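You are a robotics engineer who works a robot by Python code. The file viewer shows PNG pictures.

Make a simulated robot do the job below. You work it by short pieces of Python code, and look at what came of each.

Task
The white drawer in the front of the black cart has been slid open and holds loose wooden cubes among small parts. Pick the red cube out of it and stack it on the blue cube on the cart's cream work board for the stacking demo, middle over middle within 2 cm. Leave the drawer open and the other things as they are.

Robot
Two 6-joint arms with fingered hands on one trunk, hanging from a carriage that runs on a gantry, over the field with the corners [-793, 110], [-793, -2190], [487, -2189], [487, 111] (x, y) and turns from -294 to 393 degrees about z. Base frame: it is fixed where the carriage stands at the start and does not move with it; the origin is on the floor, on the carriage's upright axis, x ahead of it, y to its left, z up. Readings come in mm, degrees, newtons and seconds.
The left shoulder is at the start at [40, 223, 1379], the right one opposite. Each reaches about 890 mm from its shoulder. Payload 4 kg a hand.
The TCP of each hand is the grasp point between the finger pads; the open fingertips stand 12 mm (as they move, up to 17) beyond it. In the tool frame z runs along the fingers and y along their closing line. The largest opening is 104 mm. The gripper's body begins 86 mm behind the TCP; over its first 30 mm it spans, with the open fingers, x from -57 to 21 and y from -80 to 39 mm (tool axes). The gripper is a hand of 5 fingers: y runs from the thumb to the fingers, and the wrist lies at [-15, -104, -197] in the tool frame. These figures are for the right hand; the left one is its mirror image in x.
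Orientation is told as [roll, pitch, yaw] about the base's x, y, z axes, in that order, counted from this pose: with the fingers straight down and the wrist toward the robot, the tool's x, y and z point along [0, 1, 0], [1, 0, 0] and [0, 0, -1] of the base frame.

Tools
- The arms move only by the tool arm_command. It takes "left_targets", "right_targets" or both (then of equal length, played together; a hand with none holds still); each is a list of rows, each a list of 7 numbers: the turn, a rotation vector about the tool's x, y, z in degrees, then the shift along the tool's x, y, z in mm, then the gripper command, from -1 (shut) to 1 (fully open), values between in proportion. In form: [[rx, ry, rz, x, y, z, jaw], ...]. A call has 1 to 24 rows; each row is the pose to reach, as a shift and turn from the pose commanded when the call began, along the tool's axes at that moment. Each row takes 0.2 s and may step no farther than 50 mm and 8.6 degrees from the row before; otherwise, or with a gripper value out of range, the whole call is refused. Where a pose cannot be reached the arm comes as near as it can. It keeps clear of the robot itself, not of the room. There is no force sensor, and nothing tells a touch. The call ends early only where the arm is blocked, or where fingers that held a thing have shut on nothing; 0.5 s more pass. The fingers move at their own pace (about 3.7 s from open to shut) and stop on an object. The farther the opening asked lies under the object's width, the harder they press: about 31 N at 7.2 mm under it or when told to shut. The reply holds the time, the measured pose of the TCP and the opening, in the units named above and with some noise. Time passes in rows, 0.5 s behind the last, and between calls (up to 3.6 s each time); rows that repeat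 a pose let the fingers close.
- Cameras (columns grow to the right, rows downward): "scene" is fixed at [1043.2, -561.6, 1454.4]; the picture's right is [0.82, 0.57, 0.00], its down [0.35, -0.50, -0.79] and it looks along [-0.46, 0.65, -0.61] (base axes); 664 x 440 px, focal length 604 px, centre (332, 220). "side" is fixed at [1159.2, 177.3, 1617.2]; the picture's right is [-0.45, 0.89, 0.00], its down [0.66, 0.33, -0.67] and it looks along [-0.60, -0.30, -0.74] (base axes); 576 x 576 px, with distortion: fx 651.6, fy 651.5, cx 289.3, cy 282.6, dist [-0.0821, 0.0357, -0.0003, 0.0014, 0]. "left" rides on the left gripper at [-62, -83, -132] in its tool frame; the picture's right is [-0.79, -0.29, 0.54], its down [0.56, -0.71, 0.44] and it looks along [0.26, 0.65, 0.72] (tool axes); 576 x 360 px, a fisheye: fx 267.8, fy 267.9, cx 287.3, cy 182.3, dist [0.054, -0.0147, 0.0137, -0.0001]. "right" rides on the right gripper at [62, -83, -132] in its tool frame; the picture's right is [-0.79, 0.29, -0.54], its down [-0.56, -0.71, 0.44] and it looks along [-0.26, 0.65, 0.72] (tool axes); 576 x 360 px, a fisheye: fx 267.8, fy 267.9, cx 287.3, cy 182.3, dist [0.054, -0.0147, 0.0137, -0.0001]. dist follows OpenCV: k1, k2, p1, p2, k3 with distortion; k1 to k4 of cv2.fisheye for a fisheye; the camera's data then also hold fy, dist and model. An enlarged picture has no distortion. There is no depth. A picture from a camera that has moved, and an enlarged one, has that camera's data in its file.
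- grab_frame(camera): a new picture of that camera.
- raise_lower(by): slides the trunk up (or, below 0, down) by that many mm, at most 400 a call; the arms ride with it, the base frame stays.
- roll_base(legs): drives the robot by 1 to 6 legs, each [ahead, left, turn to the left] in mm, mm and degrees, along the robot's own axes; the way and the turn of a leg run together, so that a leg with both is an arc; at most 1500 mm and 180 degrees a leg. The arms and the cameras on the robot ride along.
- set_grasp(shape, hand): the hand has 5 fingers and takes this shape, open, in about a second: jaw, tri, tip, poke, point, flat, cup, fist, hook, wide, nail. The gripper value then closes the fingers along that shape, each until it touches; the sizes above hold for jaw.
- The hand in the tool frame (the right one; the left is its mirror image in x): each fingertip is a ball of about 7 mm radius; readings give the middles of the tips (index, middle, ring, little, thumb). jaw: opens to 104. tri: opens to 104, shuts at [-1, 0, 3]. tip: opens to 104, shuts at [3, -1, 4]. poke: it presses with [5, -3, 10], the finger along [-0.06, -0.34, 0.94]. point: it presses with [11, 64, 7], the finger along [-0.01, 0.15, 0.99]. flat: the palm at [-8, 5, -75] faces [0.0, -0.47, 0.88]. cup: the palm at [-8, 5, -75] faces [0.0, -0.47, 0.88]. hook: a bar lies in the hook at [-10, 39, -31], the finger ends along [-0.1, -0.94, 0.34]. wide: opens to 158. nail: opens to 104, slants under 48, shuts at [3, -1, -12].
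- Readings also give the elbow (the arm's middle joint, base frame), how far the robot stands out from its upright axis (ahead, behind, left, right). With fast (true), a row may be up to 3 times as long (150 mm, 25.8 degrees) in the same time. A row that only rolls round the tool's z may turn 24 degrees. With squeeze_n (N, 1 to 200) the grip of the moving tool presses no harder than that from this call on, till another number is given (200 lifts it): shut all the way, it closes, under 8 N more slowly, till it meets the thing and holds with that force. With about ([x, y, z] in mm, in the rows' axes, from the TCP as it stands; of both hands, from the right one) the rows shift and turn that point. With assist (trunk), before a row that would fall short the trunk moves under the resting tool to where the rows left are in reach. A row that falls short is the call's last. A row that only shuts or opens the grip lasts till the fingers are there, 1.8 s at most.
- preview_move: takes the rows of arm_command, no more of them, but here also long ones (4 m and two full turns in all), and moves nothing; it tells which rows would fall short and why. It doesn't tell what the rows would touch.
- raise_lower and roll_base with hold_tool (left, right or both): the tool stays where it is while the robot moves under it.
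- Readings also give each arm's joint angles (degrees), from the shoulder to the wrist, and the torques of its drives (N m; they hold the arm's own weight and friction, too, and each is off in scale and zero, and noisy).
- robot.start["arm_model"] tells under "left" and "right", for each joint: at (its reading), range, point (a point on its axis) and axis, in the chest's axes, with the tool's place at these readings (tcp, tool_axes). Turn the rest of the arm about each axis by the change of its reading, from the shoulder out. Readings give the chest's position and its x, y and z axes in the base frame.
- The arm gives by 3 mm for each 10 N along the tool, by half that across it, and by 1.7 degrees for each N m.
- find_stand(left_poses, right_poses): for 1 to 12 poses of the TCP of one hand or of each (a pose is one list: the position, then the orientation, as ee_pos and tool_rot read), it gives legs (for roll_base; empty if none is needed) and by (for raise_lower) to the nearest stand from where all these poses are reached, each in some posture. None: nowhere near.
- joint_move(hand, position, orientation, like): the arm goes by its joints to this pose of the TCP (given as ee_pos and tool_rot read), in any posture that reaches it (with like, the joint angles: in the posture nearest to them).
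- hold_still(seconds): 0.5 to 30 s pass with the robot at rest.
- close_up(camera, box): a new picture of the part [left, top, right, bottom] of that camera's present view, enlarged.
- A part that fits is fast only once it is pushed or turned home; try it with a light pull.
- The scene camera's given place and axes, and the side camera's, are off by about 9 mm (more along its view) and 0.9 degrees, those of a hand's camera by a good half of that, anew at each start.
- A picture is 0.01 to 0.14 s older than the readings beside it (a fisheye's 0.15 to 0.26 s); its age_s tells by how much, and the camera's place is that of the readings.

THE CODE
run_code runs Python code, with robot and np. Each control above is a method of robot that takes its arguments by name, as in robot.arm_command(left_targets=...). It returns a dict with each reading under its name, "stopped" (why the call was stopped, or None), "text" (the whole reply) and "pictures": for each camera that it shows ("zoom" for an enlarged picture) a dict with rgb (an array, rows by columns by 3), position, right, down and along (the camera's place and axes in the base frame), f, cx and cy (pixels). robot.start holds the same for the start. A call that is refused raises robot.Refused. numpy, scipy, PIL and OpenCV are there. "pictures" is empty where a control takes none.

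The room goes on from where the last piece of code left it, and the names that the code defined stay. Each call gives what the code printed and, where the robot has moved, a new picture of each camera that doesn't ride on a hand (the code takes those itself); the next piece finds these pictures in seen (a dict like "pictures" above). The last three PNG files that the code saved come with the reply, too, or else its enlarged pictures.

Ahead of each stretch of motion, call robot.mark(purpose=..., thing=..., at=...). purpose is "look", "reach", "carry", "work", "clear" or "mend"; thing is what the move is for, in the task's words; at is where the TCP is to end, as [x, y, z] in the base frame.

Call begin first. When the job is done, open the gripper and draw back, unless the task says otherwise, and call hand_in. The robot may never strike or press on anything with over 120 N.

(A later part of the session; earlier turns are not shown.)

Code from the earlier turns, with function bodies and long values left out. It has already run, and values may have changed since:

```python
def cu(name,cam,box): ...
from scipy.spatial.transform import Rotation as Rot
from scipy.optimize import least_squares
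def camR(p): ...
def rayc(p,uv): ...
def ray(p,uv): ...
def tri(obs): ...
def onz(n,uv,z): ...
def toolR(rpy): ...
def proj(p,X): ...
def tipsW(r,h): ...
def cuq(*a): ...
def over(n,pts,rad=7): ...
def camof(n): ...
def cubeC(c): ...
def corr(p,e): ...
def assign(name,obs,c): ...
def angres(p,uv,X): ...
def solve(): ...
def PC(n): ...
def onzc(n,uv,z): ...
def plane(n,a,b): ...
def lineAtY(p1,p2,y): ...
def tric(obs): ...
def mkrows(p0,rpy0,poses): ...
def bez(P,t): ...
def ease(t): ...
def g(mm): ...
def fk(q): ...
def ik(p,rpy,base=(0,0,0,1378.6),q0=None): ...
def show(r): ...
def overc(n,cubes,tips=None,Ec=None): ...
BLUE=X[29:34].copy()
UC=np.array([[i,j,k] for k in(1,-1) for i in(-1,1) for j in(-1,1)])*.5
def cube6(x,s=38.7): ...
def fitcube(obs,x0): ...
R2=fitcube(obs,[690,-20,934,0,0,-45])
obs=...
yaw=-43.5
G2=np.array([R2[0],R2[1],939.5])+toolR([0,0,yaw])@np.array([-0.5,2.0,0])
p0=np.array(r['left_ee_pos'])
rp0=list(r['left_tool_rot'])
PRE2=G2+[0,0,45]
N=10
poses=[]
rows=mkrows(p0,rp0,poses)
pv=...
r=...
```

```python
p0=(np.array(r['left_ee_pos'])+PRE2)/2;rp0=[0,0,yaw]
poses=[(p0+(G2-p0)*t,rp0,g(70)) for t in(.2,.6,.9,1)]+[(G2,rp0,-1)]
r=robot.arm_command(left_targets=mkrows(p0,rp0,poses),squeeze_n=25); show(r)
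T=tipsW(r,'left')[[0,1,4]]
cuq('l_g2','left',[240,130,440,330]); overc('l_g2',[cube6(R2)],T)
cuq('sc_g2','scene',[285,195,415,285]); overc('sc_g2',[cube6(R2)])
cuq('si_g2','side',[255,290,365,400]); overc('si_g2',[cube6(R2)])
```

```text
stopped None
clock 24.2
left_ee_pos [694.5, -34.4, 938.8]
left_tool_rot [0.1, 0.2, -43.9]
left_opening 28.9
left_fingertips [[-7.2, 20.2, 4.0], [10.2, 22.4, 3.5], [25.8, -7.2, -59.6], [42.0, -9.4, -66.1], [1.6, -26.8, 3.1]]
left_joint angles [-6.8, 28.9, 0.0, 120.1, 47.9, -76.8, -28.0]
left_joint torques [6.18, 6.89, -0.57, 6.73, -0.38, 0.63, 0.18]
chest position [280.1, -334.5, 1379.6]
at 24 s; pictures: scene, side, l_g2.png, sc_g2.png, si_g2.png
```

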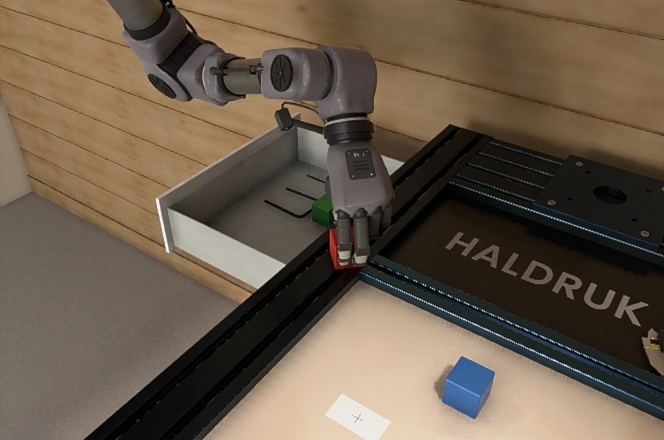

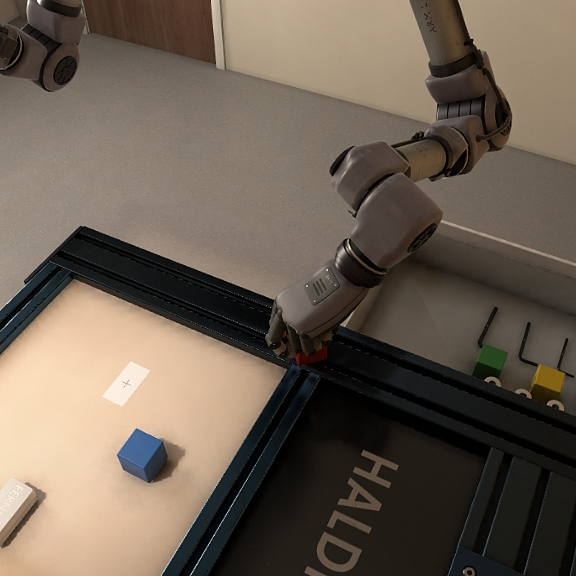

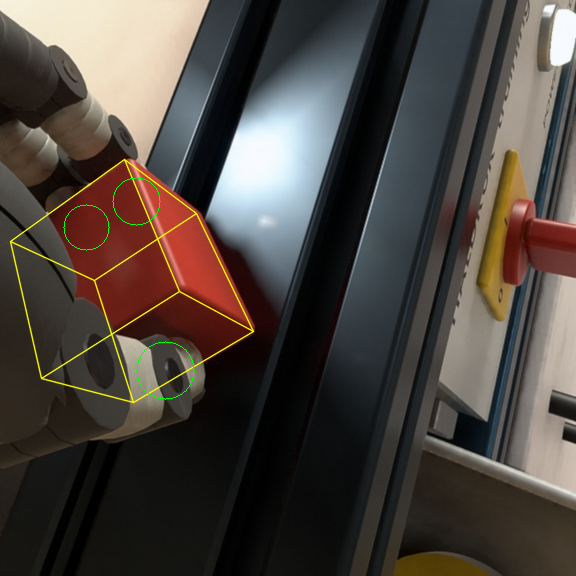

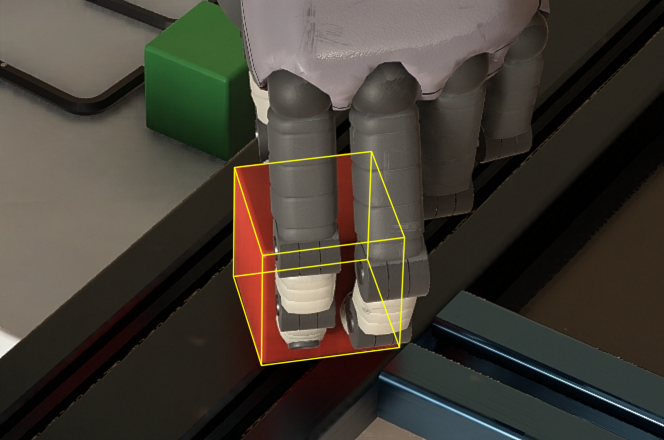

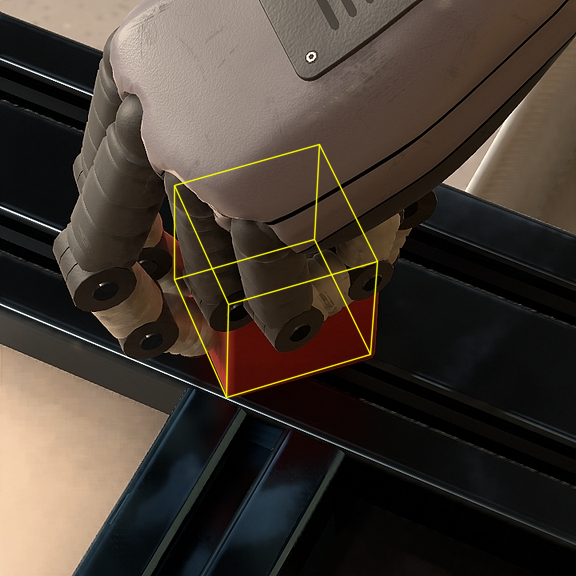

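```python
robot.mark(purpose="carry",thing="red cube",at=[923,-135.5,963])
p0=np.array([694.3,-33.2,939.1]);rp0=[0,0,-43.6]
H=np.array([923.2,-135.7,975.]);N=14;poses=[]
for i in range(1,N+1):
    t=ease(i/N); s=ease(np.clip((i-1.5)/(N-3),0,1))
    poses.append((bez([p0,p0+[0,0,65],H+[0,0,35],H],t),[0,0,-43.6*(1-s)+0.7*s],-1))
rows=mkrows(p0,rp0,poses)
print(np.array([p for p,_,_ in poses]))
r=robot.arm_command(left_targets=rows); show(r)
cuq('l_h','left',[240,130,440,330])
cuq('sc_h','scene',[385,290,575,425])
cuq('si_h','side',[70,375,190,495])
```

```text
[[ 694.44  -33.26  941.9 ]
 [ 696.33  -34.11  949.36]
 [ 703.12  -37.15  959.68]
 [ 717.72  -43.69  970.93]
 [ 741.32  -54.26  981.33]
 [ 772.76  -68.34  989.49]
 [ 808.75  -84.45  994.55]
 [ 844.74 -100.56  996.21]
 [ 876.18 -114.64  994.73]
 [ 899.78 -125.21  990.85]
 [ 914.38 -131.75  985.66]
 [ 921.17 -134.79  980.44]
 [ 923.06 -135.64  976.5 ]
 [ 923.2  -135.7   975.  ]]
stopped None
clock 27.3
left_ee_pos [921.7, -135.1, 974.8]
left_tool_rot [-0.1, 0.2, 0.8]
left_opening 27.9
left_fingertips [[-6.9, 21.8, 3.9], [10.2, 22.4, 3.5], [26.8, -5.1, -64.7], [42.9, -8.5, -70.6], [-0.3, -26.3, 3.0]]
left_joint angles [29.9, -9.7, 0.0, 78.9, -10.4, -72.1, 2.7]
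left_joint torques [15.56, -2.86, -0.47, 7.44, -0.91, 0.87, 0.16]
chest position [280.0, -334.5, 1379.6]
at 27 s; pictures: scene, side, l_h.png, sc_h.png, si_h.png
```

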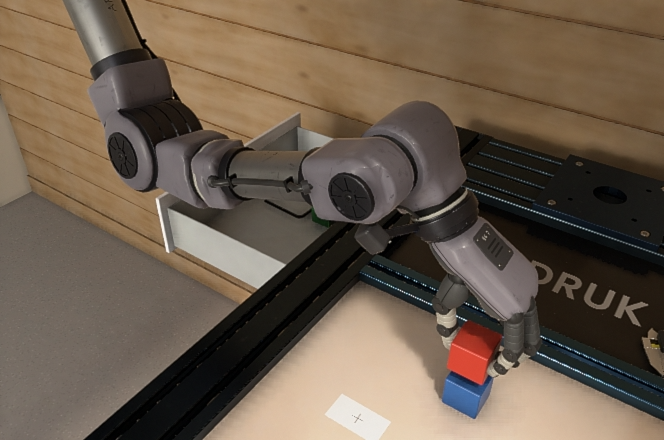

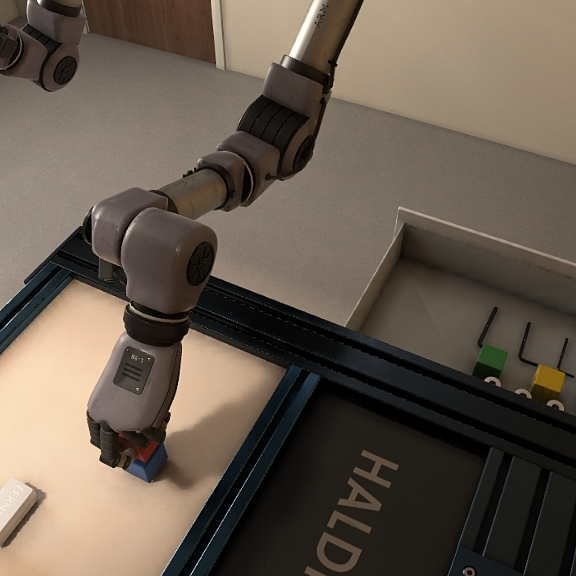

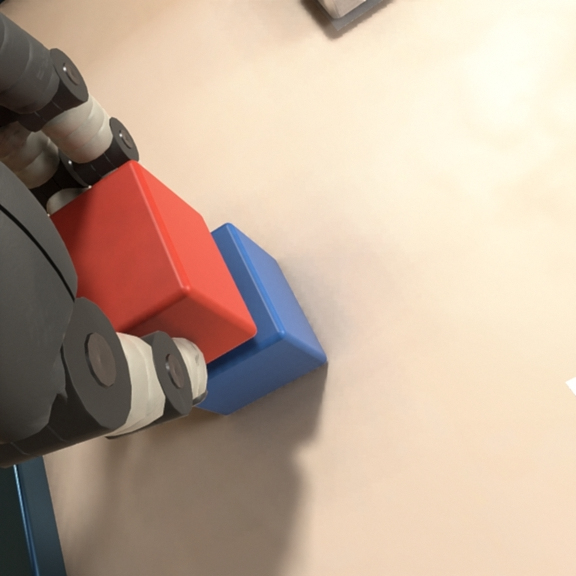

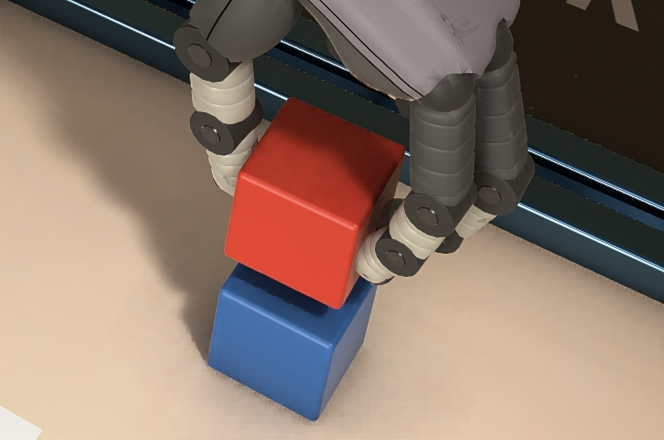

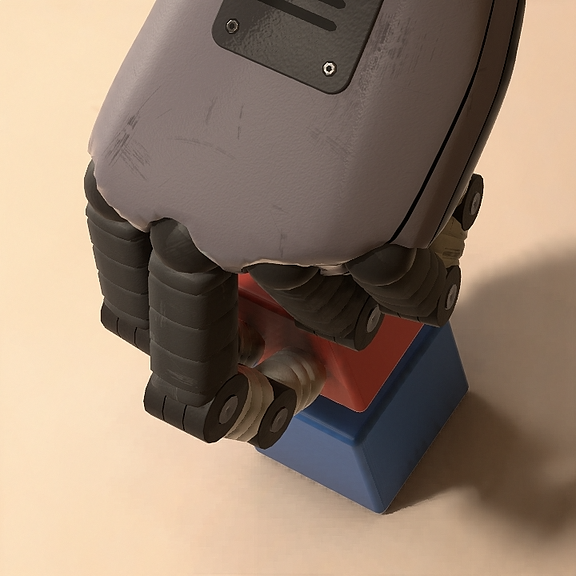

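```python
obs=[('sc_h',(238,174),0),('sc_h',(290,97),1),('sc_h',(406,148),3),('sc_h',(357,228),2),('sc_h',(223,256),4),('sc_h',(338,311),6),
('si_h',(361,414),7),('l_h',(133,159),2),('l_h',(185,289),0),('l_h',(259,332),4)]
Rh=fitcube(obs,[920,-135,975,0,0,0])
obs=[('sc_h',(220,291),0),('sc_h',(333,347),2),('sc_h',(206,365),4),('sc_h',(315,422),6),
('si_h',(354,445),3),('si_h',(383,516),7),('si_h',(470,389),5),('si_h',(255,450),6),('l_h',(229,221),2),('l_h',(281,334),0),('l_h',(329,362),4),('l_h',(226,416),5)]
Bh=fitcube(obs,[920,-135,922,0,0,0]);print(Rh-Bh)
```

```text
pose [ 918.5  -133.81  976.52    1.1     0.54    1.73] rms 0.89 [0, 1, 3, 2, 4, 6, 7, 2, 0, 4]
pose [ 920.39 -135.66  922.88   -0.07    0.14    0.67] rms 1.03 [0, 2, 4, 6, 3, 7, 5, 6, 2, 0, 4, 5]
[-1.89  1.84 53.63  1.17  0.4   1.05]
at 27 s; pictures: none, as the robot has not moved
```

```python
p0=np.array(r['left_ee_pos']);rp0=[0,0,0.7]
D=np.array([1.9,-1.5,-14.2])
poses=[(p0+D*np.array([a,a,t]),[0,0,0.7-1.2*a],-1) for a,t in((.6,.35),(1,.7),(1,.9),(1,1))]
r=robot.arm_command(left_targets=mkrows(p0,rp0,poses)); show(r)
cuq('l_s','left',[240,130,440,330])
cuq('sc_s','scene',[385,290,575,425])
cuq('si_s','side',[70,375,190,495])
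```

```text
stopped None
clock 28.3
left_ee_pos [925.1, -134.8, 962.0]
left_tool_rot [-0.2, 0.0, -0.3]
left_opening 27.9
left_fingertips [[-6.8, 20.7, 3.6], [9.4, 21.3, 3.7], [26.8, -5.1, -64.7], [42.9, -8.5, -70.6], [-0.3, -26.3, 3.0]]
left_joint angles [29.7, -9.3, 0.0, 76.8, -9.5, -69.7, 2.0]
left_joint torques [14.83, -1.9, -0.49, 6.94, -0.67, 0.62, 0.14]
chest position [280.1, -334.4, 1379.7]
at 28 s; pictures: scene, side, l_s.png, sc_s.png, si_s.png
```

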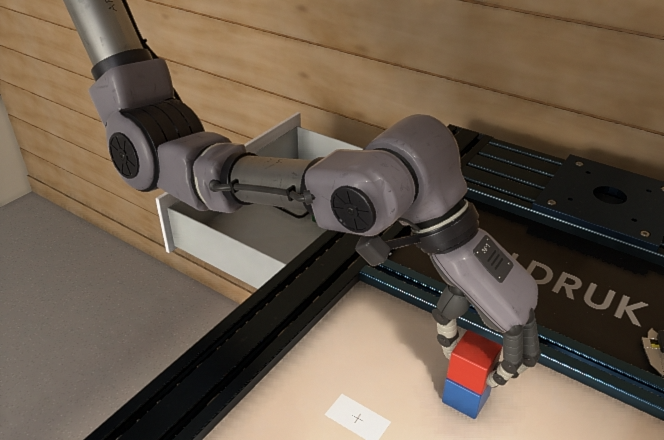

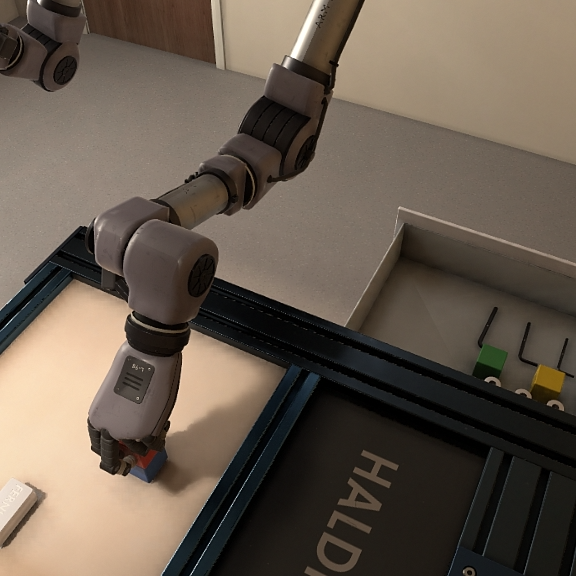

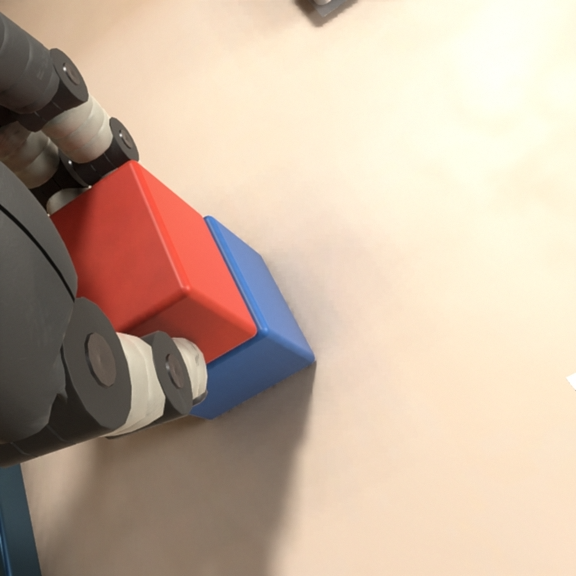

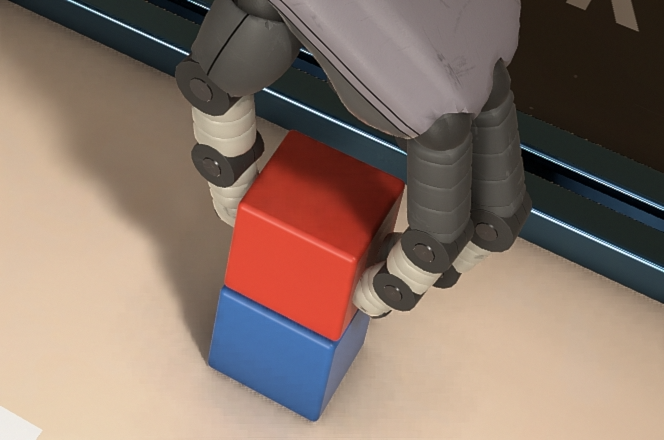

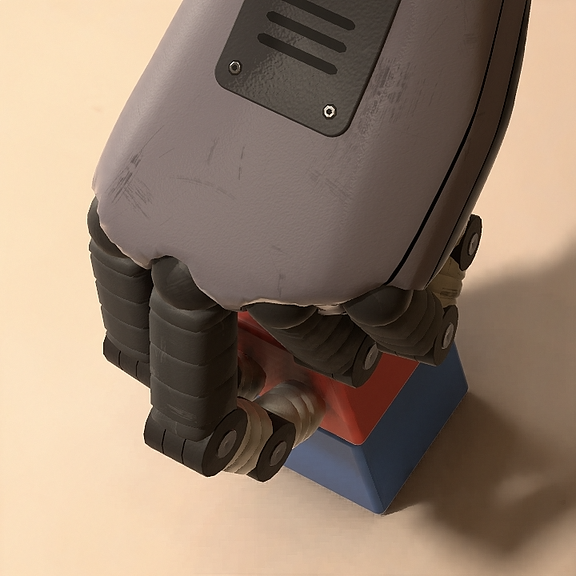

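```python
p0=np.array(r['left_ee_pos']);rp0=[0,0,-0.4]
END=np.array([830,-115,1085.])
robot.mark(purpose="clear",thing="red cube",at=END.tolist())
N=9
poses=[(p0,rp0,g(74))]+[(bez([p0,p0+[0,0,75],p0+[0,0,115],END],ease(i/N)),rp0,g(74)+(1-g(74))*min(1,i/6)) for i in range(1,N+1)]
r=robot.arm_command(left_targets=mkrows(p0,rp0,poses)); show(r)
cuq('sc_e','scene',[385,290,575,425])
cuq('si_e','side',[70,385,190,505])
cuq('si_de','side',[330,190,576,436])
```

```text
stopped None
clock 32.1
left_ee_pos [828.7, -115.4, 1083.8]
left_tool_rot [-0.1, -0.2, -0.5]
left_opening 97.4
left_fingertips [[-10.6, 58.6, 3.2], [10.0, 58.5, 4.2], [25.9, -7.6, -55.8], [41.8, -9.6, -61.8], [0.3, -59.7, 1.8]]
left_joint angles [24.9, -11.2, 0.0, 110.8, -10.5, -98.1, -4.4]
left_joint torques [13.79, -1.92, -0.59, 5.82, -0.41, 0.72, 0.17]
chest position [280.0, -334.4, 1379.6]
at 33 s; pictures: scene, side, sc_e.png, si_e.png, si_de.png
```

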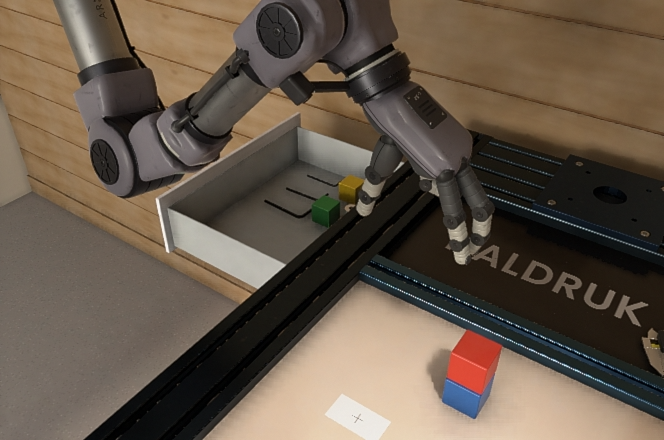

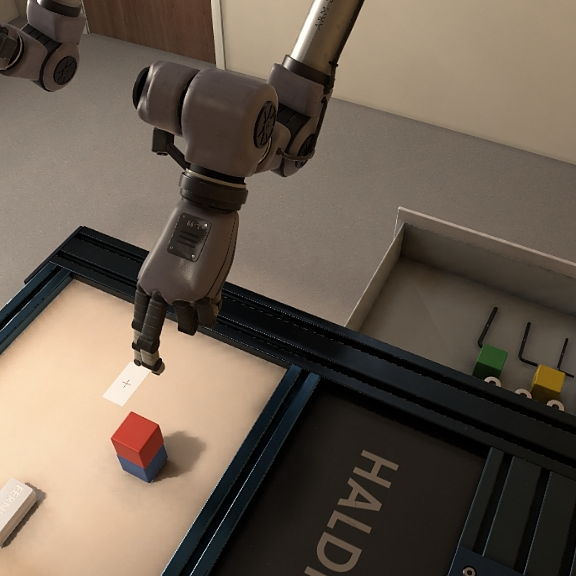

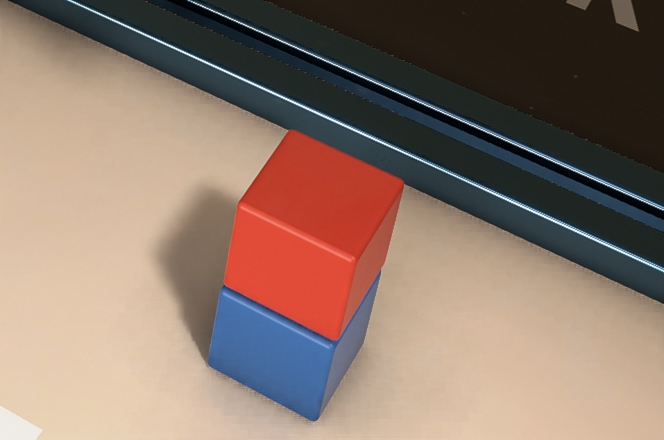

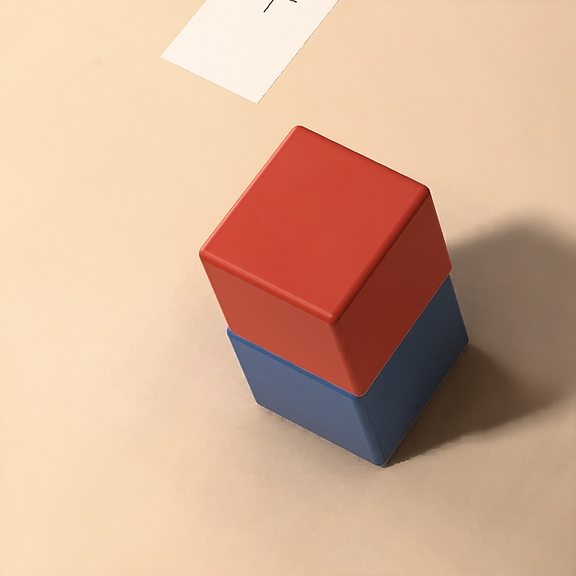

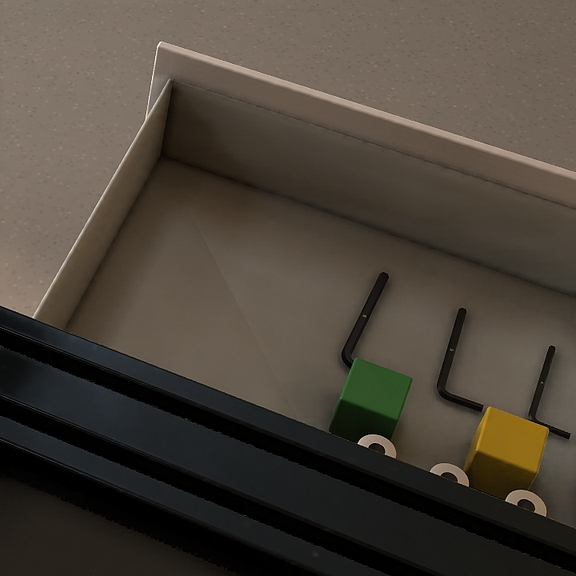

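```python
obs=[('sc_e',(238,204),0),('sc_e',(290,128),1),('sc_e',(405,180),3),('sc_e',(356,260),2),('sc_e',(223,285),4),('sc_e',(338,341),6),
('si_e',(297,124),0),('si_e',(430,187),1),('si_e',(333,321),3),('si_e',(198,253),2),('si_e',(360,397),7),('si_e',(453,270),5)]
Re=fitcube(obs,[920,-135,963,0,0,0]);print(Re-Bh,Re[:2]-BLUE[:2])
```

```text
pose [ 920.45 -132.97  962.9    -0.11   -0.66    0.26] rms 0.29 [0, 1, 3, 2, 4, 6, 0, 1, 3, 2, 7, 5]
[ 0.06  2.69 40.02 -0.04 -0.8  -0.41] [0.07 1.71]
at 33 s; pictures: none, as the robot has not moved
```

Request:
hand_in()

```text
Handed in.
```

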